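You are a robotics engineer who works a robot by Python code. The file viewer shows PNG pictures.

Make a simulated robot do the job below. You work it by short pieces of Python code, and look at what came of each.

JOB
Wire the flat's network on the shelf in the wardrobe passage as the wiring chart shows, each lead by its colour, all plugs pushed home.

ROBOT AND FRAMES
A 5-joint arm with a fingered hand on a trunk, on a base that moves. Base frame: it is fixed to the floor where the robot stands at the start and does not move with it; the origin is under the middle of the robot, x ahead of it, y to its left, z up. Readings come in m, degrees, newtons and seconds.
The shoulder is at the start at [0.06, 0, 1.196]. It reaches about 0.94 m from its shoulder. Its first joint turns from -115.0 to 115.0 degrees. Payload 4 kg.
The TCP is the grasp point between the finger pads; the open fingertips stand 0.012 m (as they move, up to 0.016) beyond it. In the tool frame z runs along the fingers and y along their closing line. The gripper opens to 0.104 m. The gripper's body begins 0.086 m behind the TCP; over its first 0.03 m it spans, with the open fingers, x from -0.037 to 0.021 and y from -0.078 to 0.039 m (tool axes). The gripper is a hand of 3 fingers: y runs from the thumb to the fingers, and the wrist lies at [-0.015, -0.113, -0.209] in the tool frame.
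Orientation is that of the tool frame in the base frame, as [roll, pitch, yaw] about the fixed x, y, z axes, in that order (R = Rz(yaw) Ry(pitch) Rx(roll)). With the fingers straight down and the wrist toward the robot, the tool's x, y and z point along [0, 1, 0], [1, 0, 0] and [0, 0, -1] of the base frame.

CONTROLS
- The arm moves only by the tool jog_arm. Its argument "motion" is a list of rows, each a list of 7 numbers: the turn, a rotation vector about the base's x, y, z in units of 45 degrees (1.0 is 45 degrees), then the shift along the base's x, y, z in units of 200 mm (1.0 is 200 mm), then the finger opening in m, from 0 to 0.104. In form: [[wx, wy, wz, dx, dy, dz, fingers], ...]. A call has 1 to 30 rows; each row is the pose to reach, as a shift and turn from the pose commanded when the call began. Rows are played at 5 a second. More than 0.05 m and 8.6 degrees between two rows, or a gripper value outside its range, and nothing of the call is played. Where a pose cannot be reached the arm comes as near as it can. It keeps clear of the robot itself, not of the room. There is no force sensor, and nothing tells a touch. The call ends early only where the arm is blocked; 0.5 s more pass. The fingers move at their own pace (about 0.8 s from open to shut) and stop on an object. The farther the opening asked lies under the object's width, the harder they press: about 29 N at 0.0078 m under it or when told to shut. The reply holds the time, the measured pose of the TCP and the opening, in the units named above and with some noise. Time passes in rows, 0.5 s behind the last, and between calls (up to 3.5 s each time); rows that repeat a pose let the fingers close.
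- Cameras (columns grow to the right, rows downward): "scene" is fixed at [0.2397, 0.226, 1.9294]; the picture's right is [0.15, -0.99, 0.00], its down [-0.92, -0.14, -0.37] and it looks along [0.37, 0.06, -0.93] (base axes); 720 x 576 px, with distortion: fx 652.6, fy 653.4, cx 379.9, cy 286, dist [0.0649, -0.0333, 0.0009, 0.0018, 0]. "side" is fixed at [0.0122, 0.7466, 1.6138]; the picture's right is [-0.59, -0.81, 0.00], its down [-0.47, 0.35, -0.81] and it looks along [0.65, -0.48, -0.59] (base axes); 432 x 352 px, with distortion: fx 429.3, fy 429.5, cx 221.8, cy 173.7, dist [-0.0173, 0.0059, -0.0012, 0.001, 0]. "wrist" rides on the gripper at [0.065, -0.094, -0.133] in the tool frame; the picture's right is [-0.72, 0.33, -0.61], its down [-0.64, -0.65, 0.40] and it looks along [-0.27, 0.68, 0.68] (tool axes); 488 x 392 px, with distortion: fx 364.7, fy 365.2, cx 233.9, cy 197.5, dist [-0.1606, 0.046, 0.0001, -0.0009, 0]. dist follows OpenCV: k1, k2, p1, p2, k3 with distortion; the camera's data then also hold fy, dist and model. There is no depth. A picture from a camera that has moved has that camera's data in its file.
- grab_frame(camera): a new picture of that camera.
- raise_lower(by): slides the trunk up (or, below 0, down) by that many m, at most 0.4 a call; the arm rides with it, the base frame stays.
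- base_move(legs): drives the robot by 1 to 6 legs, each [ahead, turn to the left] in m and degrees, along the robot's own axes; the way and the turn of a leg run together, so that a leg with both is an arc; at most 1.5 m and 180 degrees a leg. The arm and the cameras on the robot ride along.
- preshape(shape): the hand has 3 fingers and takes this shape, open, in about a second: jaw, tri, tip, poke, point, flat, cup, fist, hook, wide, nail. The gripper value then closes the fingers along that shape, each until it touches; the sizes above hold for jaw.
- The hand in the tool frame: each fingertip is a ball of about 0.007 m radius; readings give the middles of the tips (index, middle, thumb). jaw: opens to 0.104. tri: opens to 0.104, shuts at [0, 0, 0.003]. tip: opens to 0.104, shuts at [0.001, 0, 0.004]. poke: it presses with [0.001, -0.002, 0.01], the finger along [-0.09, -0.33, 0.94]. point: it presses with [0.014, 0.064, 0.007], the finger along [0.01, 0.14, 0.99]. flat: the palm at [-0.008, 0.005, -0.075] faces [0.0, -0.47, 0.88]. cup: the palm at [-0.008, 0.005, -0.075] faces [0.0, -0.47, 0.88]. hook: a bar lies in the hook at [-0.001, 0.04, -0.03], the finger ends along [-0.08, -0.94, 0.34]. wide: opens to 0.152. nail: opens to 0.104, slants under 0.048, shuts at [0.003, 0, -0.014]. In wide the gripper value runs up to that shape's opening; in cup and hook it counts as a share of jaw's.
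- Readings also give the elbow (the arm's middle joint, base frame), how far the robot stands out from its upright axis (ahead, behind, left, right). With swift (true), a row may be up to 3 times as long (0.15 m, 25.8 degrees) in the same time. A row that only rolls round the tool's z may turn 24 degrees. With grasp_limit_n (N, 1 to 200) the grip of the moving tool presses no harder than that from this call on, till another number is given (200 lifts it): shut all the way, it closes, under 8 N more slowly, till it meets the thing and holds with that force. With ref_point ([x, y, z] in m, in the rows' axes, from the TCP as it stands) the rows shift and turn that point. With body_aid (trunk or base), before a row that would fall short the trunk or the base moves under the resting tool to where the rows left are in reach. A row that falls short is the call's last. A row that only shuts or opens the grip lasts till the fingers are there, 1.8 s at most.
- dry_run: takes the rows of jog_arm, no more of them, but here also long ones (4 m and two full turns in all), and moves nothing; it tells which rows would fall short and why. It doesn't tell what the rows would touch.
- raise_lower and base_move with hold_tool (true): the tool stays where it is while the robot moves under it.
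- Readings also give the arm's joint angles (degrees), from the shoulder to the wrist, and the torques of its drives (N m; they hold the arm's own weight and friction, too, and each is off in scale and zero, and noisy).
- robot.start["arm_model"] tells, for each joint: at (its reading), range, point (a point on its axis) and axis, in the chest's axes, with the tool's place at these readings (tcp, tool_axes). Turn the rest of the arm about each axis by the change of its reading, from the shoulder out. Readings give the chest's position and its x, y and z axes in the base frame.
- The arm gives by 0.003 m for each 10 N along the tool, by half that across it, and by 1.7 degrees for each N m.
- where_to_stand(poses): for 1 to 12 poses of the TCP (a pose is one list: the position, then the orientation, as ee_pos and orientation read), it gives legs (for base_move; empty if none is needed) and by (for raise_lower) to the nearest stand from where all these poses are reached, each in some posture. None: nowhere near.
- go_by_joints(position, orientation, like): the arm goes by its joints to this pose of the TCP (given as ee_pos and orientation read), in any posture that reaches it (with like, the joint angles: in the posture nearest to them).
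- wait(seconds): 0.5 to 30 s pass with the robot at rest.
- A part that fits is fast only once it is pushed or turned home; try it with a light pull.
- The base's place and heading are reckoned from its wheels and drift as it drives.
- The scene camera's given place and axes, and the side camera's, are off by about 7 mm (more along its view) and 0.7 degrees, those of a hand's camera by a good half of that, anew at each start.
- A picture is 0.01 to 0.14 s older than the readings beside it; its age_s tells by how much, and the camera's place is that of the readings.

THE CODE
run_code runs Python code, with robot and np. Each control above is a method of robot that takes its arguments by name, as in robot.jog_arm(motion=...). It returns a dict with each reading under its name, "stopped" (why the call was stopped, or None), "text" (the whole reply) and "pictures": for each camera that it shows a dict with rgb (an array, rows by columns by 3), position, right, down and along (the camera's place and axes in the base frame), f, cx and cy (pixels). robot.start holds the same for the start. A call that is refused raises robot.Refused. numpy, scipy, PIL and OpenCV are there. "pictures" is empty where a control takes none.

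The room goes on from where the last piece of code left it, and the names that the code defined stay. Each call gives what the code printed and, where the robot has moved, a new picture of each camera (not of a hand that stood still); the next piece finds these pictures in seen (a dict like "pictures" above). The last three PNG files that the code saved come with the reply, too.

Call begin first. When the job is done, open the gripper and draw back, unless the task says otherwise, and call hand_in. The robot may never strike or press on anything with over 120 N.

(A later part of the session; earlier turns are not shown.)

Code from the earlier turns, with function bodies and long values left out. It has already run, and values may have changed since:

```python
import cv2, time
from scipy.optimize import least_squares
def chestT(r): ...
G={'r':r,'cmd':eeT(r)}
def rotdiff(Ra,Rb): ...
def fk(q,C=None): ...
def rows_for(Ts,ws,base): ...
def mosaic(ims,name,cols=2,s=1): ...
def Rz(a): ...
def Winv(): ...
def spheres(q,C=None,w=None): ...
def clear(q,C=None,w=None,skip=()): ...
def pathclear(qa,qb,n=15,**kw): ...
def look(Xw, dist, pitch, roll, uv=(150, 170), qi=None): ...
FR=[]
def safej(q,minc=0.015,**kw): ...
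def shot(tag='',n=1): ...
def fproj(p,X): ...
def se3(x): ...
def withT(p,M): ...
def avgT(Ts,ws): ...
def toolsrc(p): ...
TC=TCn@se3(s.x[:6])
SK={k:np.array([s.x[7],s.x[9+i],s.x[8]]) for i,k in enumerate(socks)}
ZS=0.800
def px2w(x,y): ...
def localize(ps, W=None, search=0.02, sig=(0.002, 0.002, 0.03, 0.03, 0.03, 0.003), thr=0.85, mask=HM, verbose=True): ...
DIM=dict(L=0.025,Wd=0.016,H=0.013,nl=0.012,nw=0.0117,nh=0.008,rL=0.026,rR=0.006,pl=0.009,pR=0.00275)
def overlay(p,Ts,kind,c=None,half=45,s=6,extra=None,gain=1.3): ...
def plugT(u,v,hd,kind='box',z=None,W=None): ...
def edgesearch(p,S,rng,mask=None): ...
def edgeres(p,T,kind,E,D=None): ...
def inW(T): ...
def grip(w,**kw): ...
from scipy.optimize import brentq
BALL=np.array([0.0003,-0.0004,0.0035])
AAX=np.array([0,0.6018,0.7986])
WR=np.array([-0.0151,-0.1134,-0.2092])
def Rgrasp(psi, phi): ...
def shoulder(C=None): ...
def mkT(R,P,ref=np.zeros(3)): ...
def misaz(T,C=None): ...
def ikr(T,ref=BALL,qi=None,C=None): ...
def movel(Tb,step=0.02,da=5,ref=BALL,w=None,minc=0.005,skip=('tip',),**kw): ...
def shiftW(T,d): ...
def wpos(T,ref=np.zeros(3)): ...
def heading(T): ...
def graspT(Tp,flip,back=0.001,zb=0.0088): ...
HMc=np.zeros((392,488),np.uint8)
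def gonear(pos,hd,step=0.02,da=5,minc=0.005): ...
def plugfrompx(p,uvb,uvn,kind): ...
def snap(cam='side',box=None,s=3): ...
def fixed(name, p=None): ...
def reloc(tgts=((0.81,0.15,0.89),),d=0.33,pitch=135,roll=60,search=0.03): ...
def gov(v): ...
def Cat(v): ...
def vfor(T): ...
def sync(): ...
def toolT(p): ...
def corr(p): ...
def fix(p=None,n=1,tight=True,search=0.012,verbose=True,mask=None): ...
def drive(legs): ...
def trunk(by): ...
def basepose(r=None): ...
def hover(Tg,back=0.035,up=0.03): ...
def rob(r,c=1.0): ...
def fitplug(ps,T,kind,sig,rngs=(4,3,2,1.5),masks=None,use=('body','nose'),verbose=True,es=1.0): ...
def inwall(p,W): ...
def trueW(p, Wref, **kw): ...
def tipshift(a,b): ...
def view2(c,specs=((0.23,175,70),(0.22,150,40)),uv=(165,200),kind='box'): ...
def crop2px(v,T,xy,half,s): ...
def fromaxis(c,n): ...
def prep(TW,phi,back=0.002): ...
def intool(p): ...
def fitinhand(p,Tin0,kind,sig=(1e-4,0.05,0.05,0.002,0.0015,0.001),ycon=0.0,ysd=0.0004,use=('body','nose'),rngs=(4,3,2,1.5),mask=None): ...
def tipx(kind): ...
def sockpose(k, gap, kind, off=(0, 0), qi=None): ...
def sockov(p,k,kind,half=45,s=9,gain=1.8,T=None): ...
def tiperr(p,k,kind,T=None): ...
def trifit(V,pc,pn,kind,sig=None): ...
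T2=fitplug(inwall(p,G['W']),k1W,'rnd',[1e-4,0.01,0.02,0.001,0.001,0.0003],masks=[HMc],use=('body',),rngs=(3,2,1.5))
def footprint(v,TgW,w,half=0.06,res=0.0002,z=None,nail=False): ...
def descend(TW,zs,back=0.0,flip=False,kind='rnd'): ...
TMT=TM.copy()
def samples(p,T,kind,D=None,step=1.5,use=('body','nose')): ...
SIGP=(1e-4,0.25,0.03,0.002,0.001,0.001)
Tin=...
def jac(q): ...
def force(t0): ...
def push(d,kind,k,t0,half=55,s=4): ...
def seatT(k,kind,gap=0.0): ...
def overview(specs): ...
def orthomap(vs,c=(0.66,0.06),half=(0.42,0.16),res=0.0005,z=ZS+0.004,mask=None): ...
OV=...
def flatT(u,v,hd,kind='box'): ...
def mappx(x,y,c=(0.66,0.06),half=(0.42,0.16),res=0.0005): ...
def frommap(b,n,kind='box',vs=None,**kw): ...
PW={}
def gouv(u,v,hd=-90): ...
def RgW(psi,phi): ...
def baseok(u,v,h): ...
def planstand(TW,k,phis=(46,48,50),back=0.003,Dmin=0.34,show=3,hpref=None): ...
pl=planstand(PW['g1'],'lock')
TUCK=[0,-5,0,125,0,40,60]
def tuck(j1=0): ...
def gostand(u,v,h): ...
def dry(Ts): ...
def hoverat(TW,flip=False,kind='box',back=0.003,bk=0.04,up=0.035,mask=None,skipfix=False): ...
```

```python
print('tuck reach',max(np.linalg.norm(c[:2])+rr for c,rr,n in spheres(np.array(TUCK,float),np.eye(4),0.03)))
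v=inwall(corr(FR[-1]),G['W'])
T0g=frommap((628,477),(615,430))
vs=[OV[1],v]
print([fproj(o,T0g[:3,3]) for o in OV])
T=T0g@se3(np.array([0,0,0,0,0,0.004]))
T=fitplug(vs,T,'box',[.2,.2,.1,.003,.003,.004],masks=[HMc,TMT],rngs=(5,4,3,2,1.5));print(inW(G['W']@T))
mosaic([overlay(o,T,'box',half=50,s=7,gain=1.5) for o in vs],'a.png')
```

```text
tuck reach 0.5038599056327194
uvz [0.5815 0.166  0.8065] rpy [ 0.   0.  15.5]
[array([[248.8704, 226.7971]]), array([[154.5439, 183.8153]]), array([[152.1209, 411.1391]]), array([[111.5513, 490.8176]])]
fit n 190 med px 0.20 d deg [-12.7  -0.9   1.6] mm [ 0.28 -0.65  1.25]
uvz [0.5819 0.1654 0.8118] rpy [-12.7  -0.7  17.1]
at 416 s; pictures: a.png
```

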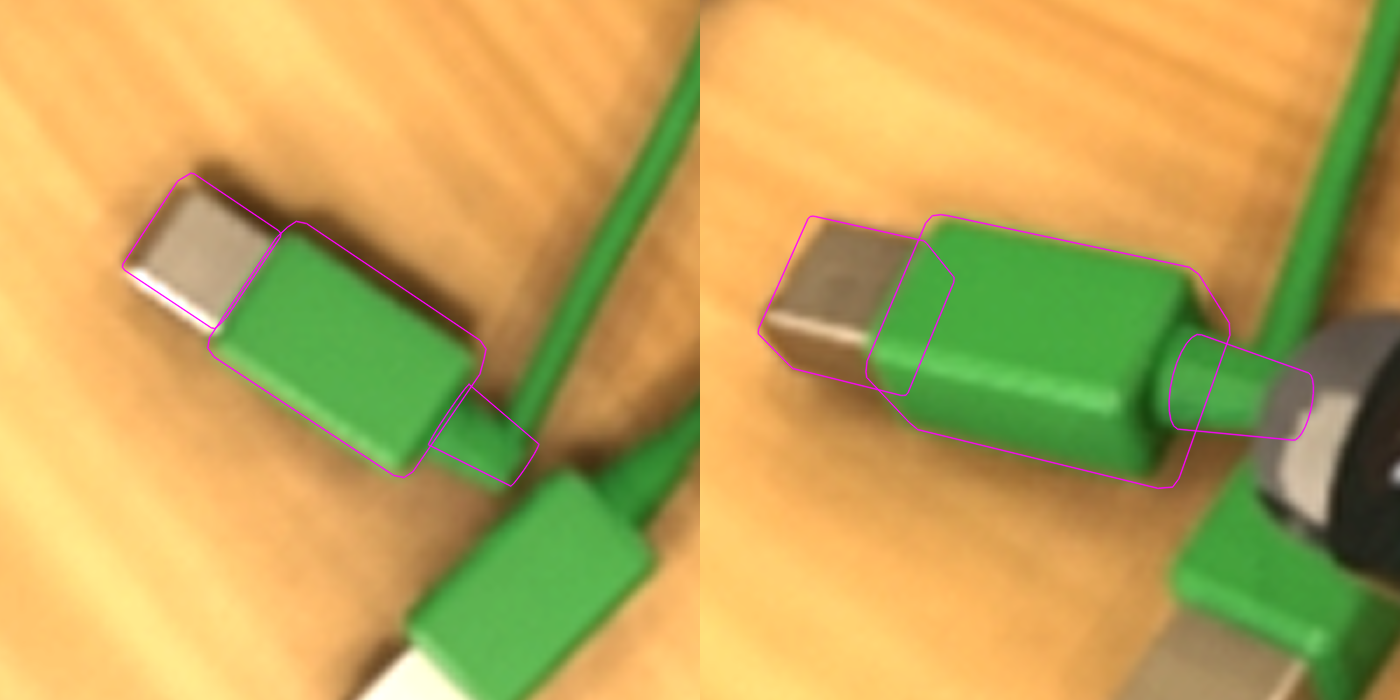

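```python
movel(shiftW(G['cmd'],(0,0,0.04)))
V=view2((0.572,0.165,0.808),((0.21,178,150),(0.21,178,30),(0.21,135,80),(0.21,140,0)),uv=(150,170))
T=fitplug(V,T,'box',[.2,.2,.1,.003,.003,.004],masks=[HMc]*4,rngs=(5,4,3,2,1.5));print(inW(G['W']@T))
T2=fitplug(V,PW['g2'],'box',[.02,.02,.1,.003,.003,.002],masks=[HMc]*4,rngs=(5,4,3,2,1.5));print(inW(G['W']@T2))
mosaic([overlay(o,[T,T2],'box',half=60,s=4,gain=1.5,c=fproj(o,(T[:3,3]+T2[:3,3])/2)[0]) for o in V],'a.png',4)
```

```text
localize: too few 0 0
localize: too few 0 0
Traceback (most recent call last):
  File "code71", line 3, in <module>
    V=view2((0.572,0.165,0.808),((0.21,178,150),(0.21,178,30),(0.21,135,80),(0.21,140,0)),uv=(150,170))
  File "code46", line 11, in view2
    safej(q,0.012);p=corr(shot('v',2));W=localize(p,search=0.008,mask=HMc,sig=(0.0015,0.0015,0.002,0.002,0.002,0.002));out.append(inwall(p,G['W'] if W is None else W))
    ~~~~~^^^^^^^^^
  File "code8", line 13, in safej
    if c[0]<minc: raise Exception('path not clear %s'%(c,))
                  ^^^^^^^^^^^^^^^^^^^^^^^^^^^^^^^^^^^^^^^^^
Exception: path not clear (-0.007, 'tip-shelf')
at 425 s; pictures: scene, wrist, side
```

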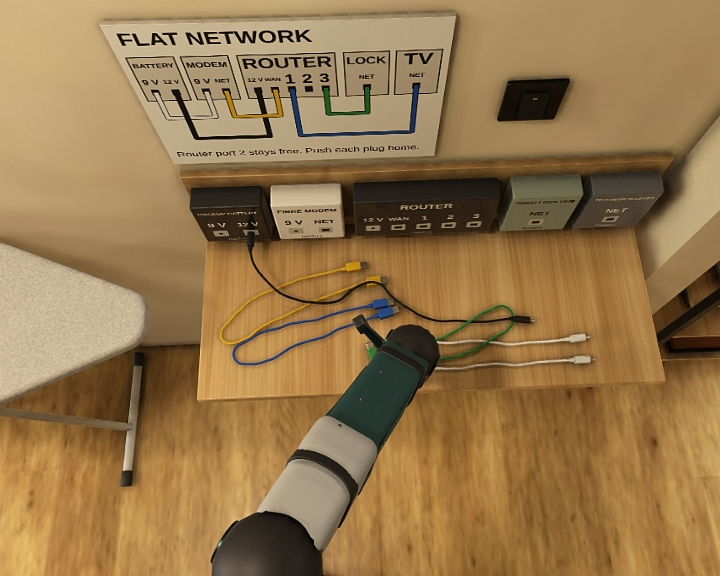

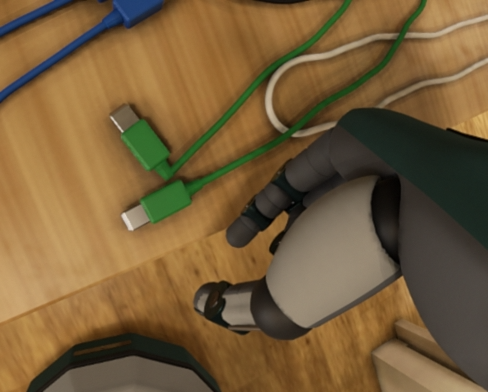

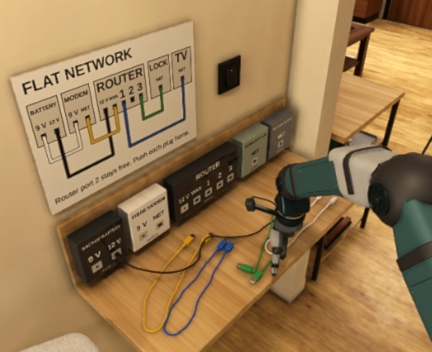

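```python
def view2(c,specs=((0.23,175,70),(0.22,150,40)),uv=(165,200),hmin=0.025):
    out=[]
    for d,pi,ro in specs:
        for k in range(14):
            q,e=look(c,d+0.01*k,pi,ro,uv=uv)
            if clear(q)[0]>hmin and min(wpos(mkT(np.eye(3),s_[0]))[2]-s_[1] for s_ in spheres(q))>ZS+hmin:break
        if pathclear(G['r']['joint angles'],q)[0]<0.02:
            movel(shiftW(G['cmd'],(0,0,0.05)));qa,_,_,_=ikr(shiftW(fk(q),(0,0,0.05)),qi=q);safej(qa,0.02)
        safej(q,0.012);p=corr(shot('v',2));W=localize(p,search=0.008,mask=HMc,sig=(0.0015,0.0015,0.002,0.002,0.002,0.002),verbose=False);out.append(inwall(p,G['W'] if W is None else W))
    return out
V=[inwall(corr(FR[-2]),G['W']),inwall(corr(FR[-1]),G['W']),v];MS=[HMc,HMc,TMT]
T=fitplug(V,T,'box',[.2,.2,.1,.003,.003,.004],masks=MS,rngs=(5,4,3,2,1.5));print(inW(G['W']@T))
T2=fitplug(V,PW['g2'],'box',[.02,.02,.1,.003,.003,.002],masks=MS,rngs=(5,4,3,2,1.5));print(inW(G['W']@T2))
Tys=[T,T2];keys=['L','Wd','H','nl','nw','nh'];D0_=dict(DIM)
for rng in(3,2,1.5):
    Es=[[edgesearch(p,samples(p,T_,'box'),rng,m) for p,m in zip(V,MS)] for T_ in Tys]
    def f(x):
        D=dict(DIM);D.update(zip(keys,x[12:]));return np.r_[rob(np.concatenate([edgeres(p,Tys[j]@se3(x[6*j:6*j+6]),'box',Es[j][i],D) for j in(0,1) for i,p in enumerate(V)])/0.5),x[6:8]/0.005,x[0:2]/0.1]
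    s=least_squares(f,np.r_[np.zeros(12),[DIM[k] for k in keys]],x_scale='jac');DIM.update(zip(keys,s.x[12:]));Tys=[Tys[j]@se3(s.x[6*j:6*j+6]) for j in(0,1)]
    print(s.x[12:],[inW(G['W']@T_) for T_ in Tys])
mosaic([overlay(o,Tys,'box',half=65,s=5,gain=1.5,c=fproj(o,(T[:3,3]+T2[:3,3])/2)[0]) for o in V],'a.png',4)
```

```text
fit n 342 med px 0.34 d deg [ 6.1 -0.  -0.2] mm [ 3.65 -2.22 -6.37]
uvz [0.5865 0.1631 0.8061] rpy [-6.7 -0.8 16.9]
fit n 267 med px 0.46 d deg [ 1.3  0.6 -0.6] mm [-3.61 -3.55 -3.31]
uvz [0.5521 0.164  0.8032] rpy [ 1.3  0.6 94.4]
[0.0259 0.0169 0.0112 0.0124 0.0121 0.0079] ['uvz [0.5863 0.1633 0.8064] rpy [ 5.6  0.9 16.5]', 'uvz [0.5525 0.1634 0.8031] rpy [ 1.6  0.7 95.1]']
[0.0257 0.0164 0.0115 0.0125 0.0123 0.0075] ['uvz [0.5863 0.1633 0.8067] rpy [ 8.9  0.7 16.6]', 'uvz [0.5524 0.1635 0.8032] rpy [ 1.6  0.8 94.7]']
[0.0257 0.0164 0.0116 0.0125 0.0124 0.0073] ['uvz [0.5863 0.1632 0.8066] rpy [10.1  0.5 16.5]', 'uvz [0.5524 0.1635 0.8031] rpy [ 1.7  0.9 94.8]']
at 425 s; pictures: a.png
```

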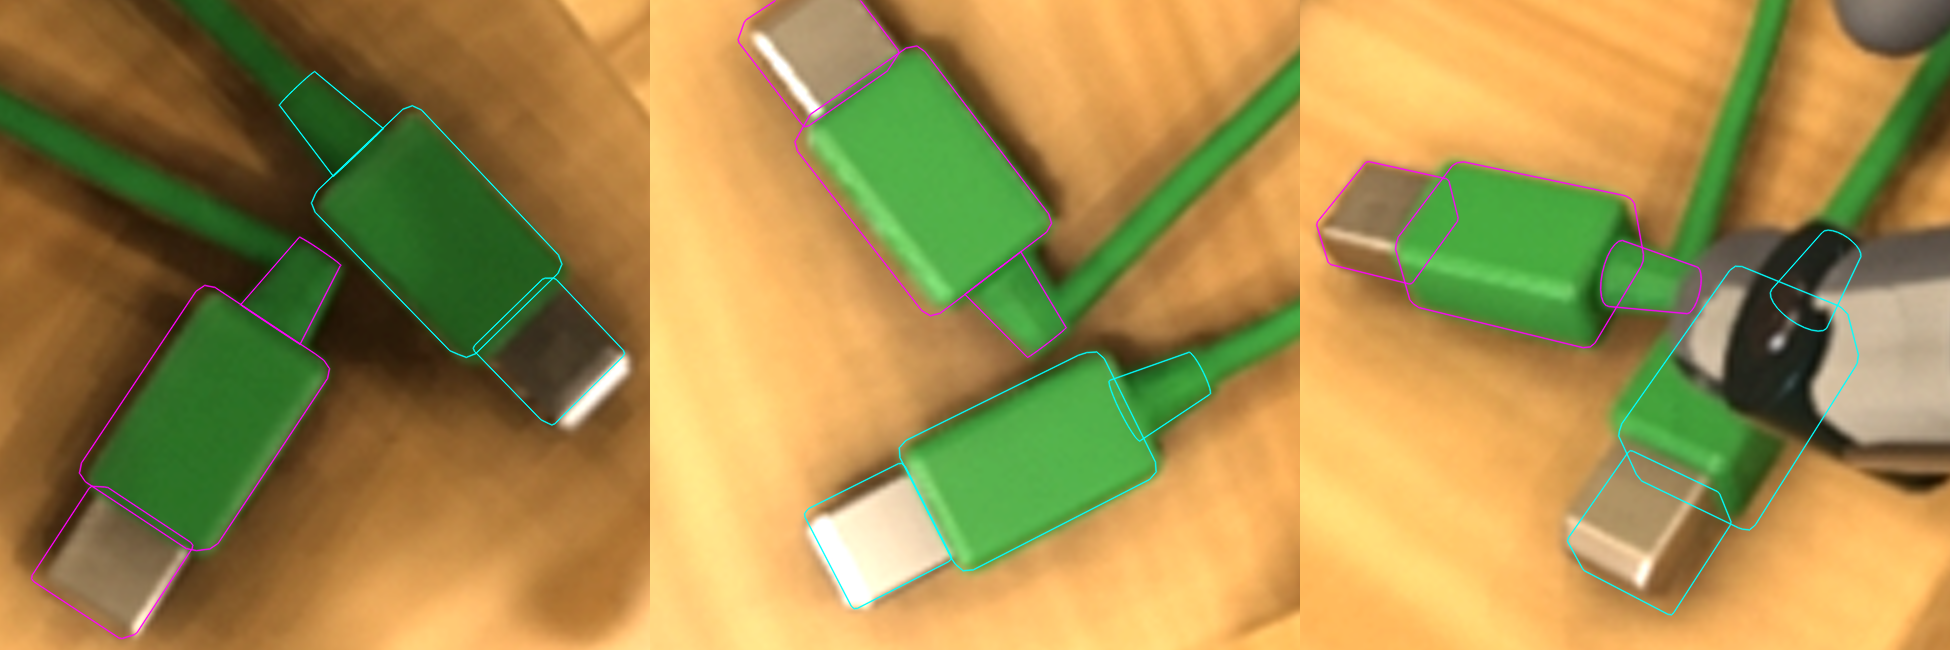

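```python
DIM.update(D0_)
for p in FR[-16:]:
    M=avgT(toolsrc(p)[:3],(1,1,1));print(p['tag'],p['r']['t'],((M[:3,3]-p['cmd'][:3,3])*1e3).round(1),np.degrees(rotdiff(M[:3,:3],p['cmd'][:3,:3])).round(2),'age',p.get('age_s'),p['r']['chest position'])
```

```text
fix 363.3 [ 0.1 -0.5  0.5] [ 0.   -0.15  0.08] age 0.044 [0.0454, 0.4311, 1.1161]
sync 372.9 [0. 0. 0.] [0. 0. 0.] age 0.051 [0.1114, 0.1432, 1.1162]
loc 374.9 [-1.7 -0.2  0.9] [-0.11 -0.1   0.12] age 0.045 [0.1114, 0.1432, 1.1162]
o 377.2 [ 3.2 -3.1  0.5] [ 0.38 -1.07  0.23] age 0.034 [0.1114, 0.1433, 1.1162]
o 378.8 [ 2.1 -3.7  0.3] [ 0.29 -0.84  0.37] age 0.026 [0.1113, 0.1432, 1.1162]
o 380.8 [ 3.2 -3.7  1.8] [-0.16 -0.79  0.54] age 0.033 [0.1114, 0.1433, 1.1162]
o 382.4 [ 2.2 -4.   1. ] [-0.23 -0.94  0.36] age 0.042 [0.1113, 0.1432, 1.1162]
sync 387.2 [0. 0. 0.] [0. 0. 0.] age 0.052 [0.069, 0.4949, 1.1168]
sync 388.8 [0. 0. 0.] [0. 0. 0.] age 0.028 [0.0691, 0.4947, 1.1168]
loc 390.9 [-0.6  0.6 -1. ] [-0.03  0.07  0.09] age 0.051 [0.0691, 0.4947, 1.1168]
sync 401.8 [0. 0. 0.] [0. 0. 0.] age 0.039 [-0.1445, 0.4111, 1.1159]
sync 409.1 [0. 0. 0.] [0. 0. 0.] age 0.043 [-0.1445, 0.4113, 1.1159]
loc 411.9 [ 0.2 -0.2 -0.2] [ 0.08 -0.12 -0.02] age 0.033 [-0.1445, 0.4113, 1.1159]
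fix 415.9 [-0.1 -0.1 -0.4] [-0.   -0.12 -0.05] age 0.024 [-0.1444, 0.4113, 1.1159]
v 420.7 [-0.1 -0.4  0.3] [ 0.02 -0.07  0.09] age 0.024 [-0.1444, 0.4113, 1.1159]
v 425.3 [ 0.2  1.2 -0.2] [-0.03 -0.06  0.02] age 0.052 [-0.1444, 0.4112, 1.1159]
at 425 s; pictures: none, as the robot has not moved
```

```python
_shot=shot
def shot(tag='',n=1,free=True):
    p=_shot(tag,n)
    if free and tag not in('push','sync'):
        M=avgT(toolsrc(p)[:3],(1,1,1));dp=np.linalg.norm(M[:3,3]-p['cmd'][:3,3]);da=np.degrees(np.linalg.norm(rotdiff(M[:3,:3],p['cmd'][:3,:3])))
        if (dp>0.0024 or da>0.5) and clear(G['r']['joint angles'])[0]>0.012:
            print('resync %.1f mm %.2f deg'%(dp*1e3,da));G['cmd']=M;p['cmd']=M.copy()
    return p
DIM['H']=0.0125
PW['g1']=flatT(0.5863,0.1633,16.5);PW['g2']=flatT(0.5515,0.164,95)
PW['g1']=hoverat(PW['g1'],mask=TMT|HMc)
Tg,phi=graspT(G['W']@PW['g1'],False,0.002,0.03);movel(Tg)
ims=descend(PW['g1'],(0.014,0.011,0.0095,0.008),back=0.002,kind='box')
mosaic(ims,'b.png',5)
```

```text
phi 49.01971741851612
[ 18.   49.1   0.  117.    0.  -44.4  60.9] (0.0388, 'tip-shelf')
loc n 8 rms px 0.05 rot [-0.06 -0.02 -0.04] shift mm [-0.8 -0.6  0.3] 
fit n 102 med px 0.22 d deg [-0.   0.1  0.1] mm [ 0.32  0.05 -0.04]
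uvz [0.5866 0.1634 0.8062] rpy [ 0.   0.1 16.6]
0.014 [0.5845 0.1629 0.814 ] [-0.27, -19.27, 0.39, -3.78, 0.03, -0.89, 0.01] [[0.0011, 0.0203, 0.0034], [0.0001, -0.021, 0.0028]]
0.011 [0.5847 0.1631 0.8114] [-0.63, -18.84, 0.48, -3.41, -0.03, -0.84, 0.01] [[0.0011, 0.0203, 0.0034], [0.0001, -0.021, 0.0028]]
0.0095 [0.5839 0.1626 0.8097] [-0.31, -19.01, 0.05, -3.7, 0.0, -0.9, -0.04] [[0.0011, 0.0203, 0.0034], [0.0001, -0.021, 0.0028]]
0.008 [0.5839 0.163  0.8093] [-1.28, -17.7, 0.07, -2.87, 0.02, -0.43, -0.08] [[0.0011, 0.0203, 0.0034], [0.0008, -0.0193, 0.0029]]
at 435 s; pictures: scene, wrist, side, a.png, b.png
```

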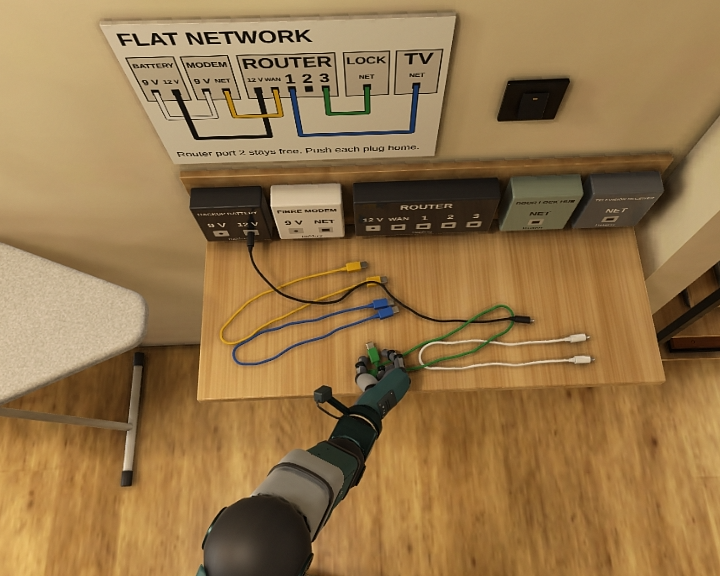

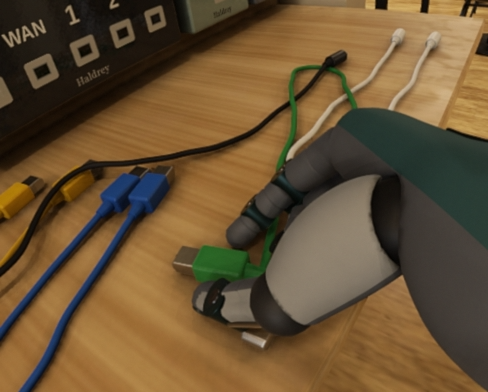

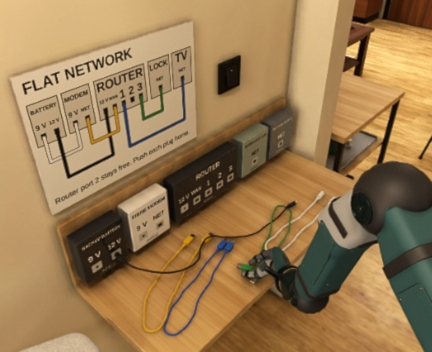

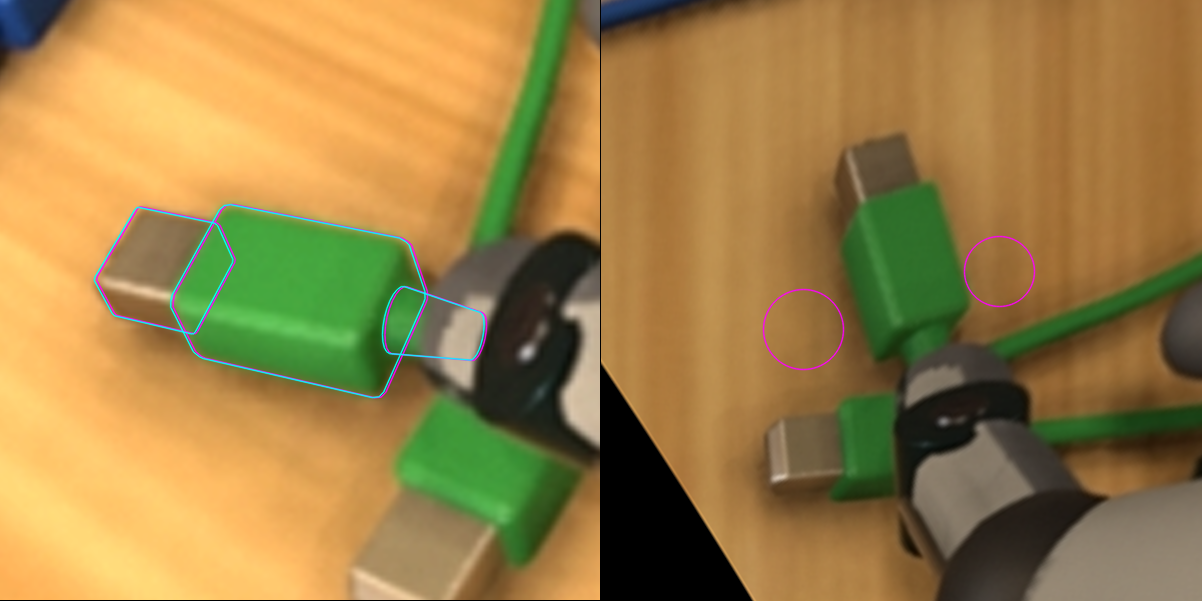

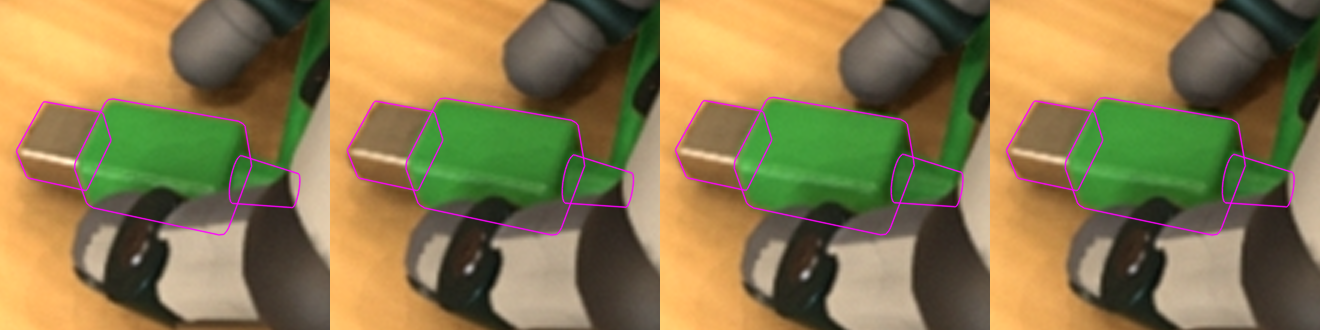

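```python
SIGB=(0.03,0.12,0.04,0.002,0.001,0.0012)
def closelift(TW,kind,force=15,lift=0.02,ycon=0.0,mask=None):
    global Tin
    p0=shot('push');M=trueW(p0,G['W']);M=Winv()@G['cmd'] if M is None else M;Tin=np.linalg.inv(M)@TW;Tin0=Tin.copy()
    grip(0.0,grasp_limit_n=force);p1=shot('push');print(G['r']['width'],G['r']['fingertips'][::2])
    movel(shiftW(G['cmd'],(0,0,lift)),step=0.006,minc=-0.02);p2=shot('push',2);print(G['r']['width'],G['r']['fingertips'][::2])
    Tin=fitinhand(p2,Tin,kind,sig=SIGB if kind=='box' else SIGP,ycon=ycon,ysd=0.0006,mask=mask)
    mosaic([overlay(intool(p),[Tin0]+([Tin] if p is p2 else []),kind,half=50,s=6,gain=1.6) for p in(p0,p1,p2)],'a.png',3)
closelift(PW['g1'],'box',mask=TMT)
```

```text
0.0104 [[0.0021, 0.0137, 0.0035], [0.0009, -0.0114, 0.0028]]
0.0099 [[0.0001, 0.0146, 0.0046], [0.0007, -0.0123, 0.0036]]
inhand n 146 med 0.23 d deg [-0.   2.5 -1.9] mm [-1.12 -0.67  1.13] | centre [-0.3  0.6  5.8] axis [0.624 0.032 0.781] phi_rel 51.4
at 439 s; pictures: scene, wrist, side, a.png
```

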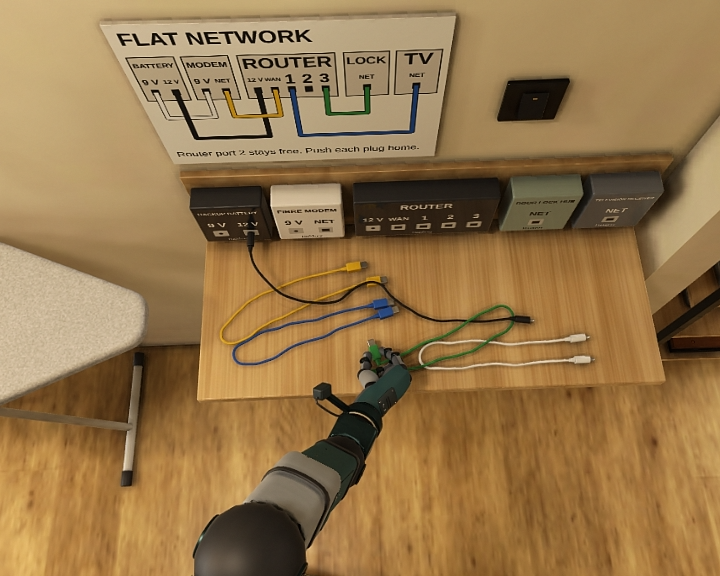

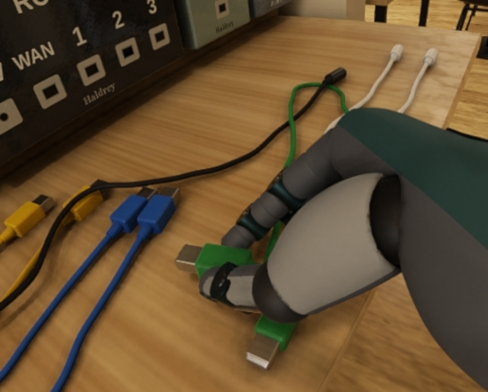

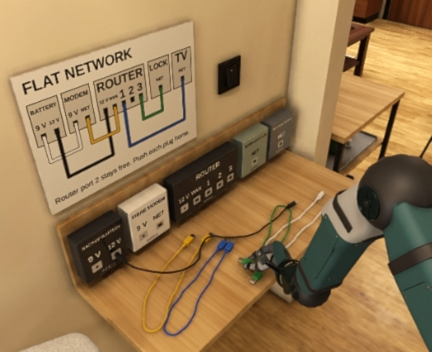

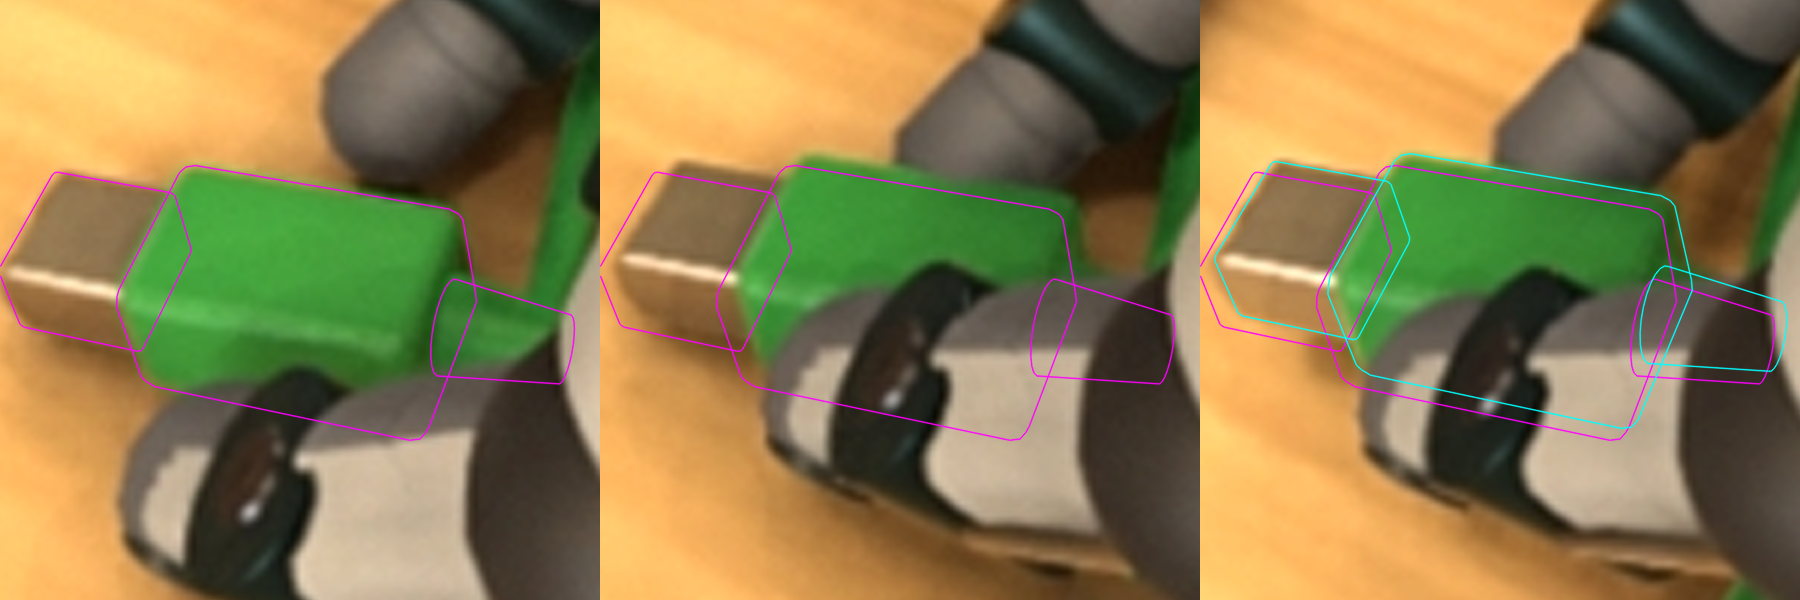

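```python
p1=FR[-2];M=trueW(p1,G['W']);Tw=fitplug(withT(p1,M@TC),PW['g1'],'box',[1e-3,.005,.06,.002,.002,.0001],masks=[TMT]);Ti1=np.linalg.inv(M)@Tw
print((Ti1[:3,3]*1e3).round(1),Ti1[:3,0].round(3))
Tin=fitinhand(FR[-1],Ti1,'box',sig=(0.02,0.06,0.02,0.001,0.0008,0.0008),ycon=0.0016,ysd=0.0007,mask=TMT)
def carry(pts_,box=(190,220,690,410),w0=0.005):
    ims=[]
    for pos,hd in pts_:
        gonear(pos,hd,step=0.012);ims.append(snap('scene',box=box,s=1.9));print('w',G['r']['width'])
        if G['r']['width']<w0:print('LOST');break
    mosaic(ims,'a.png',2)
carry([((0.60,0.16,0.87),15),((0.66,0.12,0.93),10)])
```

```text
fit n 98 med px 0.31 d deg [0.  0.  0.1] mm [-0.98 -2.12 -0.  ]
[-1.1  1.7  6.9] [ 0.657 -0.001  0.754]
inhand n 145 med 0.24 d deg [ 0.3  1.4 -0.7] mm [0.35 0.02 0.02] | centre [-0.9  1.7  7.1] axis [0.638 0.01  0.77 ] phi_rel 50.3
plug at uvz [0.6  0.16 0.87] rpy [ 0.3 -0.3 15.7] (0.0662, 'tip-shelf')
w 0.01
plug at uvz [0.66 0.12 0.93] rpy [ 1.8 -1.5 14. ] (0.1262, 'tip-shelf')
w 0.01
at 443 s; pictures: scene, wrist, side, a.png
```

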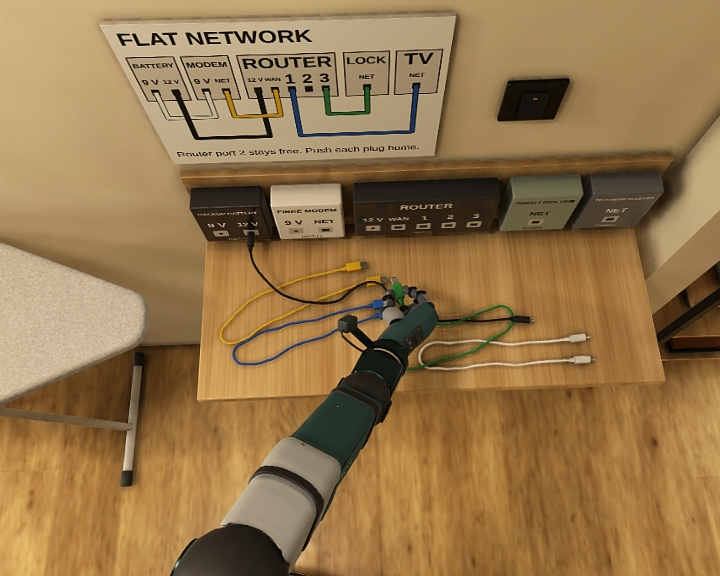

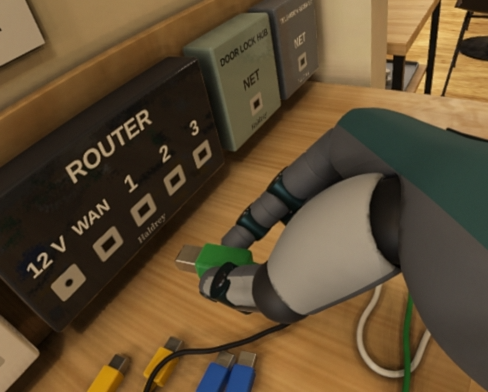

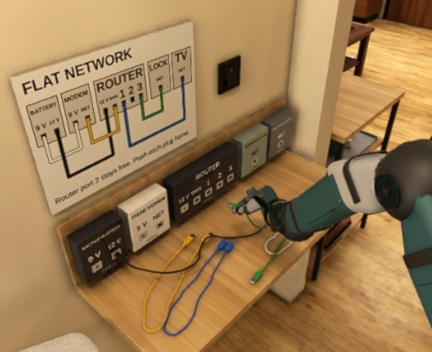

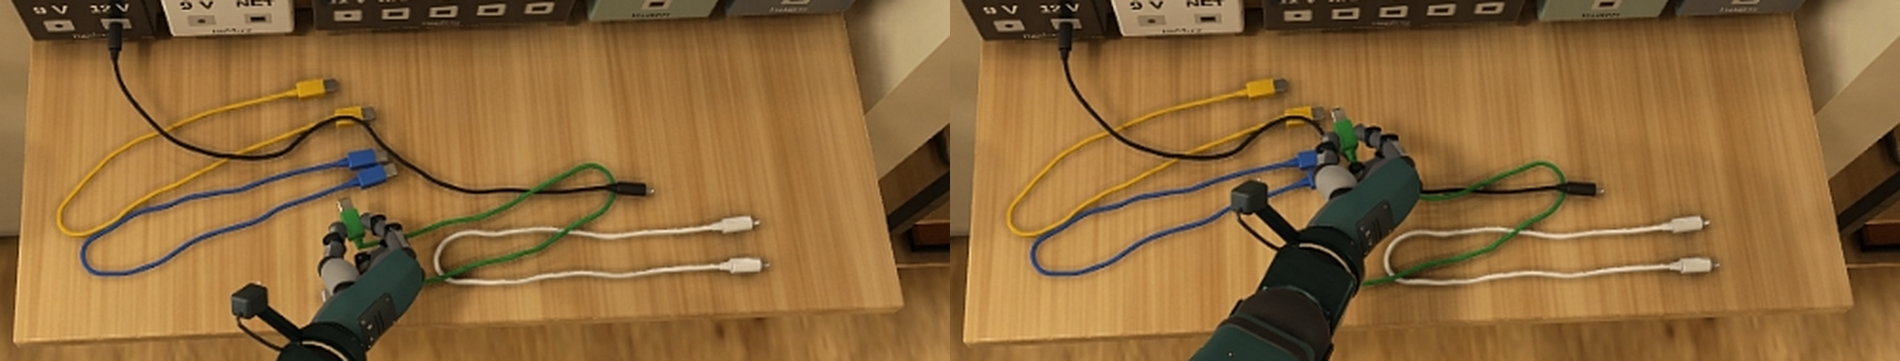

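```python
def sfor(k,kind='box',gap=-0.004):
    c=SK[k]+np.array([-gap-tipx(kind),0,0]);T=plugT(c[0],c[1],0,z=c[2])@np.linalg.inv(Tin)
    def g(s):
        C=chestT(G['r']).copy();C[:3,3]+=C[:3,0]*s;return misaz(T,C)
    ss=np.arange(-0.5,0.5,0.01);gs=np.array([g(s) for s in ss]);i=[j for j in range(len(ss)-1) if gs[j]*gs[j+1]<=0];i=min(i,key=lambda j:abs(ss[j]))
    s=brentq(g,ss[i],ss[i+1]);C=chestT(G['r']).copy();C[:3,3]+=C[:3,0]*s
    u,v,h=basepose();e=Rz(h)[:2,0];print('drive %.3f mis now %.1f D %.3f margin %.3f'%(s,g(0),np.linalg.norm((T@np.r_[WR,1])[:3]-shoulder(C)),baseok(u+s*e[0],v+s*e[1],h)));return s
def plugW(): return Winv()@G['cmd']@Tin
s=sfor('lock')
carry([((0.66,0.06,0.99),5)])
drive([[0.075,0]]);print(inW(G['cmd']@Tin))
carry([((0.67,0.0,0.99),5)])
drive([[0.065,0]]);print(inW(G['cmd']@Tin))
carry([((0.675,-0.05,0.99),0)])
p=fix(tight=False);s=sfor('lock')
```

```text
drive 0.177 mis now -5.9 D 0.611 margin 0.182
plug at uvz [0.66 0.06 0.99] rpy [ 2.1 -1.8  9.7] (0.1466, 'tip-boxes')
w 0.01
base [  0.0234   0.4246 -13.0655]
uvz [0.7332 0.0452 0.9898] rpy [ 2.  -1.7  9.9]
plug at uvz [ 0.67 -0.    0.99] rpy [ 0.3 -0.2  5.6] (0.1369, 'tip-boxes')
w 0.01
base [  0.0871   0.411  -13.077 ]
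uvz [ 0.7322 -0.0155  0.9899] rpy [ 0.1 -0.2  5.5]
plug at uvz [ 0.675 -0.05   0.99 ] rpy [ 0.1 -0.1  0.3] (0.1324, 'tip-boxes')
w 0.01
loc n 10 rms px 0.06 rot [ 0.   -0.17 -0.13] shift mm [ 0.2  0.7 -0.1] 
drive 0.038 mis now -1.5 D 0.610 margin 0.182
at 452 s; pictures: scene, wrist, side, a.png
```

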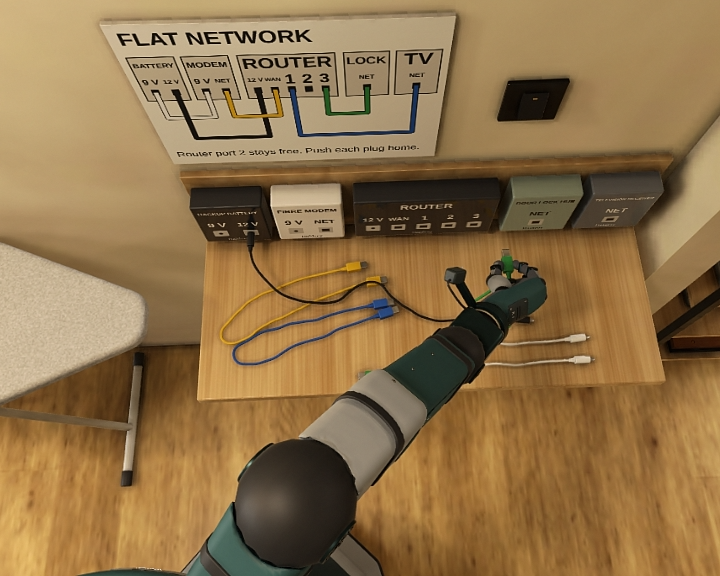

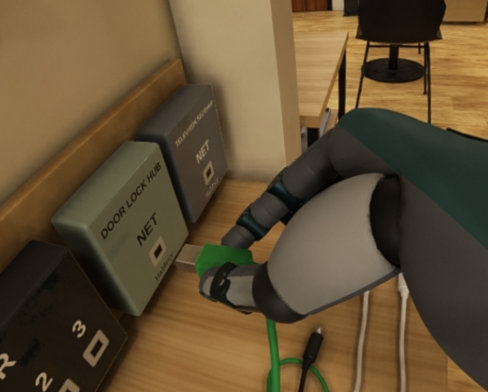

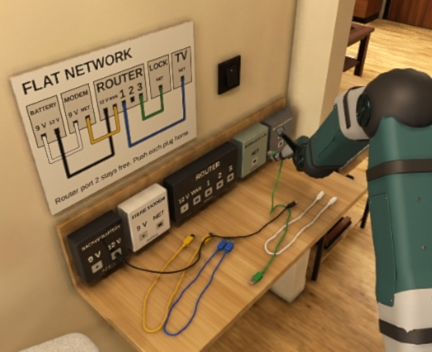

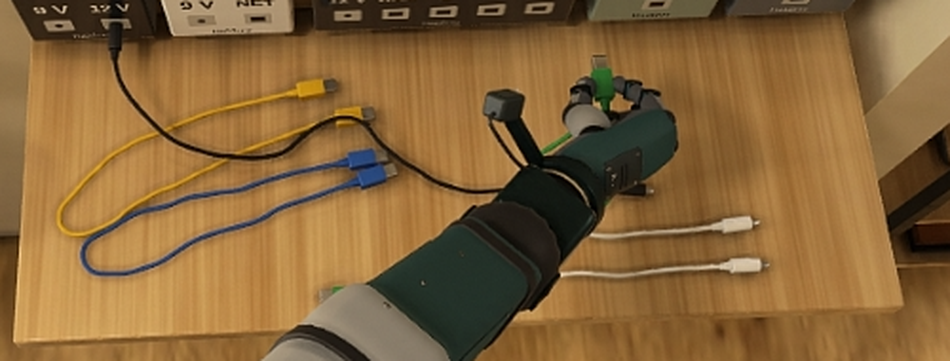

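```python
drive([[s,0]]);p=fix(tight=False);s=sfor('lock')
carry([((0.73,-0.11,0.96),0),((0.745,-0.14,0.90),0)])
def approach(k,kind,gaps,ycon,mask,hm,ysd=0.0007):
    global Tin
    ims=[]
    for gap in gaps:
        movel(sockpose(k,gap,kind),step=0.008,da=3,minc=-0.005);p=fix(shot('push',2),mask=hm,search=0.006)
        Tin=fitinhand(p,Tin,kind,sig=(0.01,0.08,0.015,0.001,0.0006,0.0008) if kind=='box' else SIGP,ycon=ycon,ysd=ysd,mask=mask,rngs=(3,2,1.5));tiperr(p,k,kind)
        ims.append(sockov(p,k,kind,half=60,s=5,gain=1.5))
    return ims
HMB=HMc.copy();cv2.fillPoly(HMB,[np.array([(170,240),(200,238),(230,240),(230,290),(172,278)])],1)
grip(0.0,grasp_limit_n=25)
ims=approach('lock','box',(0.025,0.012,0.004),0.0016,TMT,HMB)
mosaic(ims,'b.png',3)
```

```text
base [  0.1224   0.3997 -12.9482]
loc n 6 rms px 0.04 rot [-0.01  0.03  0.14] shift mm [ 0.1  0.7 -0.8] 
drive 0.001 mis now -0.0 D 0.610 margin 0.181
plug at uvz [ 0.73 -0.11  0.96] rpy [-0.4  0.4 -1. ] (0.0751, 'tip-boxes')
w 0.0087
plug at uvz [ 0.745 -0.14   0.9  ] rpy [-0.7  0.7 -1.6] (0.06, 'tip-boxes')
w 0.0087
loc n 10 rms px 0.07 rot [0.26 0.07 0.05] shift mm [ 0.1 -0.1  0.6] 
inhand n 143 med 0.23 d deg [ 0.1  0.2 -0.2] mm [ 0.41  0.24 -0.25] | centre [-0.8  1.5  7.6] axis [0.635 0.013 0.773] phi_rel 50.6
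tip-socket mm (u,v,z) [-24.57  -0.5   -0.36] rpy [-0.6  0.6 -1.3]
loc n 9 rms px 0.06 rot [-0.37 -0.05  0.14] shift mm [-0.2  1.4 -0.8] 
inhand n 142 med 0.27 d deg [ 0.  -0.8  0. ] mm [0.03 0.01 0.1 ] | centre [-0.7  1.4  7.6] axis [0.646 0.013 0.763] phi_rel 49.8
tip-socket mm (u,v,z) [-12.18  -0.65   0.5 ] rpy [ 0.  -0.4 -0.9]
loc n 8 rms px 0.06 rot [ 0.2   0.02 -0.05] shift mm [ 0.5 -0.7  0.2] 
inhand n 143 med 0.22 d deg [ 0.1 -0.  -0.9] mm [-0.03 -0.3  -0.01] | centre [-0.7  1.7  7.5] axis [0.646 0.029 0.763] phi_rel 49.8
tip-socket mm (u,v,z) [-4.4  -0.4   0.23] rpy [-0.2  0.1 -1.1]
at 464 s; pictures: scene, wrist, side, a.png, b.png
```

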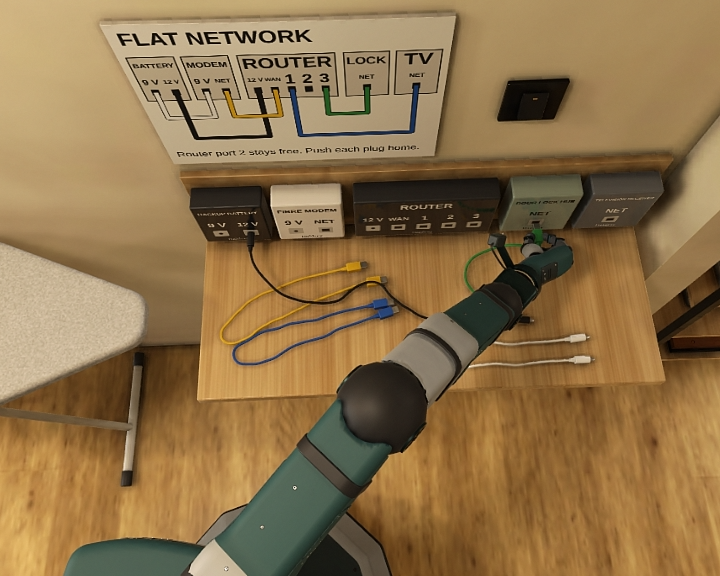

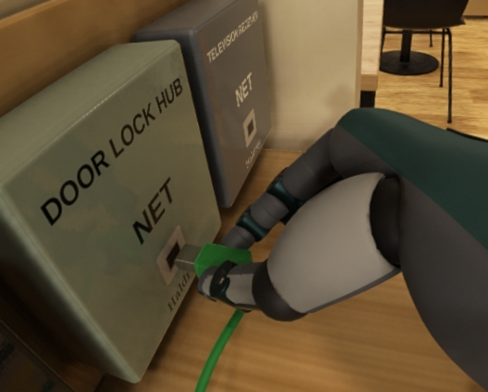

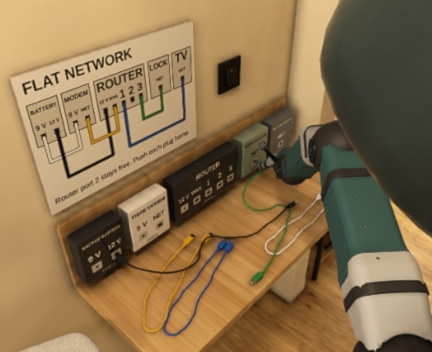

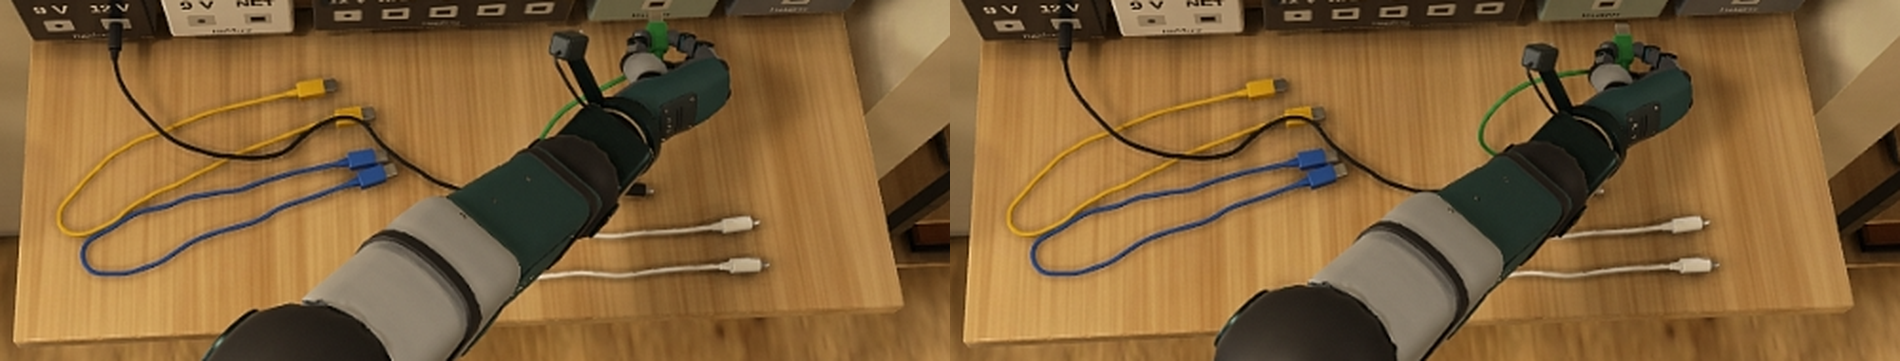

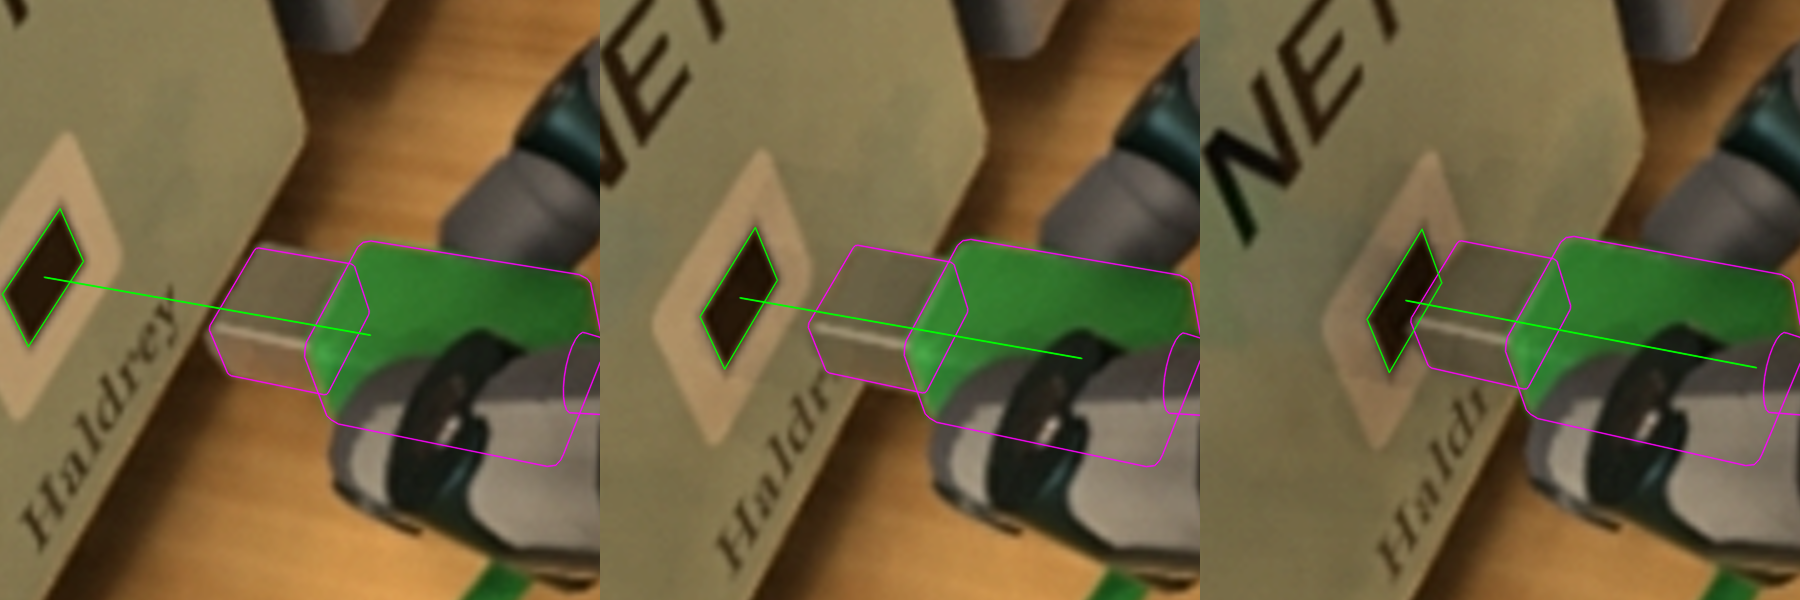

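```python
def push(d,kind,k,t0,half=55,s=4):
    movel(shiftW(G['cmd'],d),step=0.003,minc=-0.02);p=shot('push');p['W']=G['W'].copy()
    tip=(Winv()@G['cmd']@Tin@np.array([tipx(kind),0,0,1]))[:3]-SK[k];F=force(t0);G['F']=F
    W=localize(corr(p),W=G['W'],search=0.008,mask=HMB,sig=(0.003,0.003,0.003,0.004,0.004,0.004),verbose=False);tt=None
    if W is not None:
        p['W']=W;tt=(np.linalg.inv(W)@G['cmd']@Tin@np.array([tipx(kind),0,0,1]))[:3]-SK[k]
    G['tt']=tt
    print('cmd tip',(tip*1e3).round(1),'seen hand tip',None if tt is None else (tt*1e3).round(1),'F',F,'w',G['r']['width']);return p,sockov(p,k,kind,half=half,s=s,gain=1.5)
t0=G['r']['joint torques'];ims=[]
for d in[(0.0035,0.0003,-0.0002),(0.002,0,0),(0.002,0,0),(0.002,0,0)]:
    p,im=push(d,'box','lock',t0,half=50,s=5);ims.append(im)
    if G['F'][0]>6:break
mosaic(ims,'a.png',4)
```

```text
cmd tip [-0.9 -0.   0.1] seen hand tip [-0.8 -0.3 -0.1] F [ 0.4 -0.4 -0.3] w 0.0082
cmd tip [1.1 0.  0.1] seen hand tip [ 1.   0.3 -0.2] F [ 3.6 -2.5 -2.7] w 0.0092
cmd tip [3.1 0.1 0.1] seen hand tip [ 2.5 -0.4 -0.2] F [ 2.7 -0.8 -1.4] w 0.0098
cmd tip [5.1 0.1 0.1] seen hand tip [4.8 0.4 0.3] F [ 1.8  0.6 -1. ] w 0.008
at 469 s; pictures: scene, wrist, side, a.png
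```

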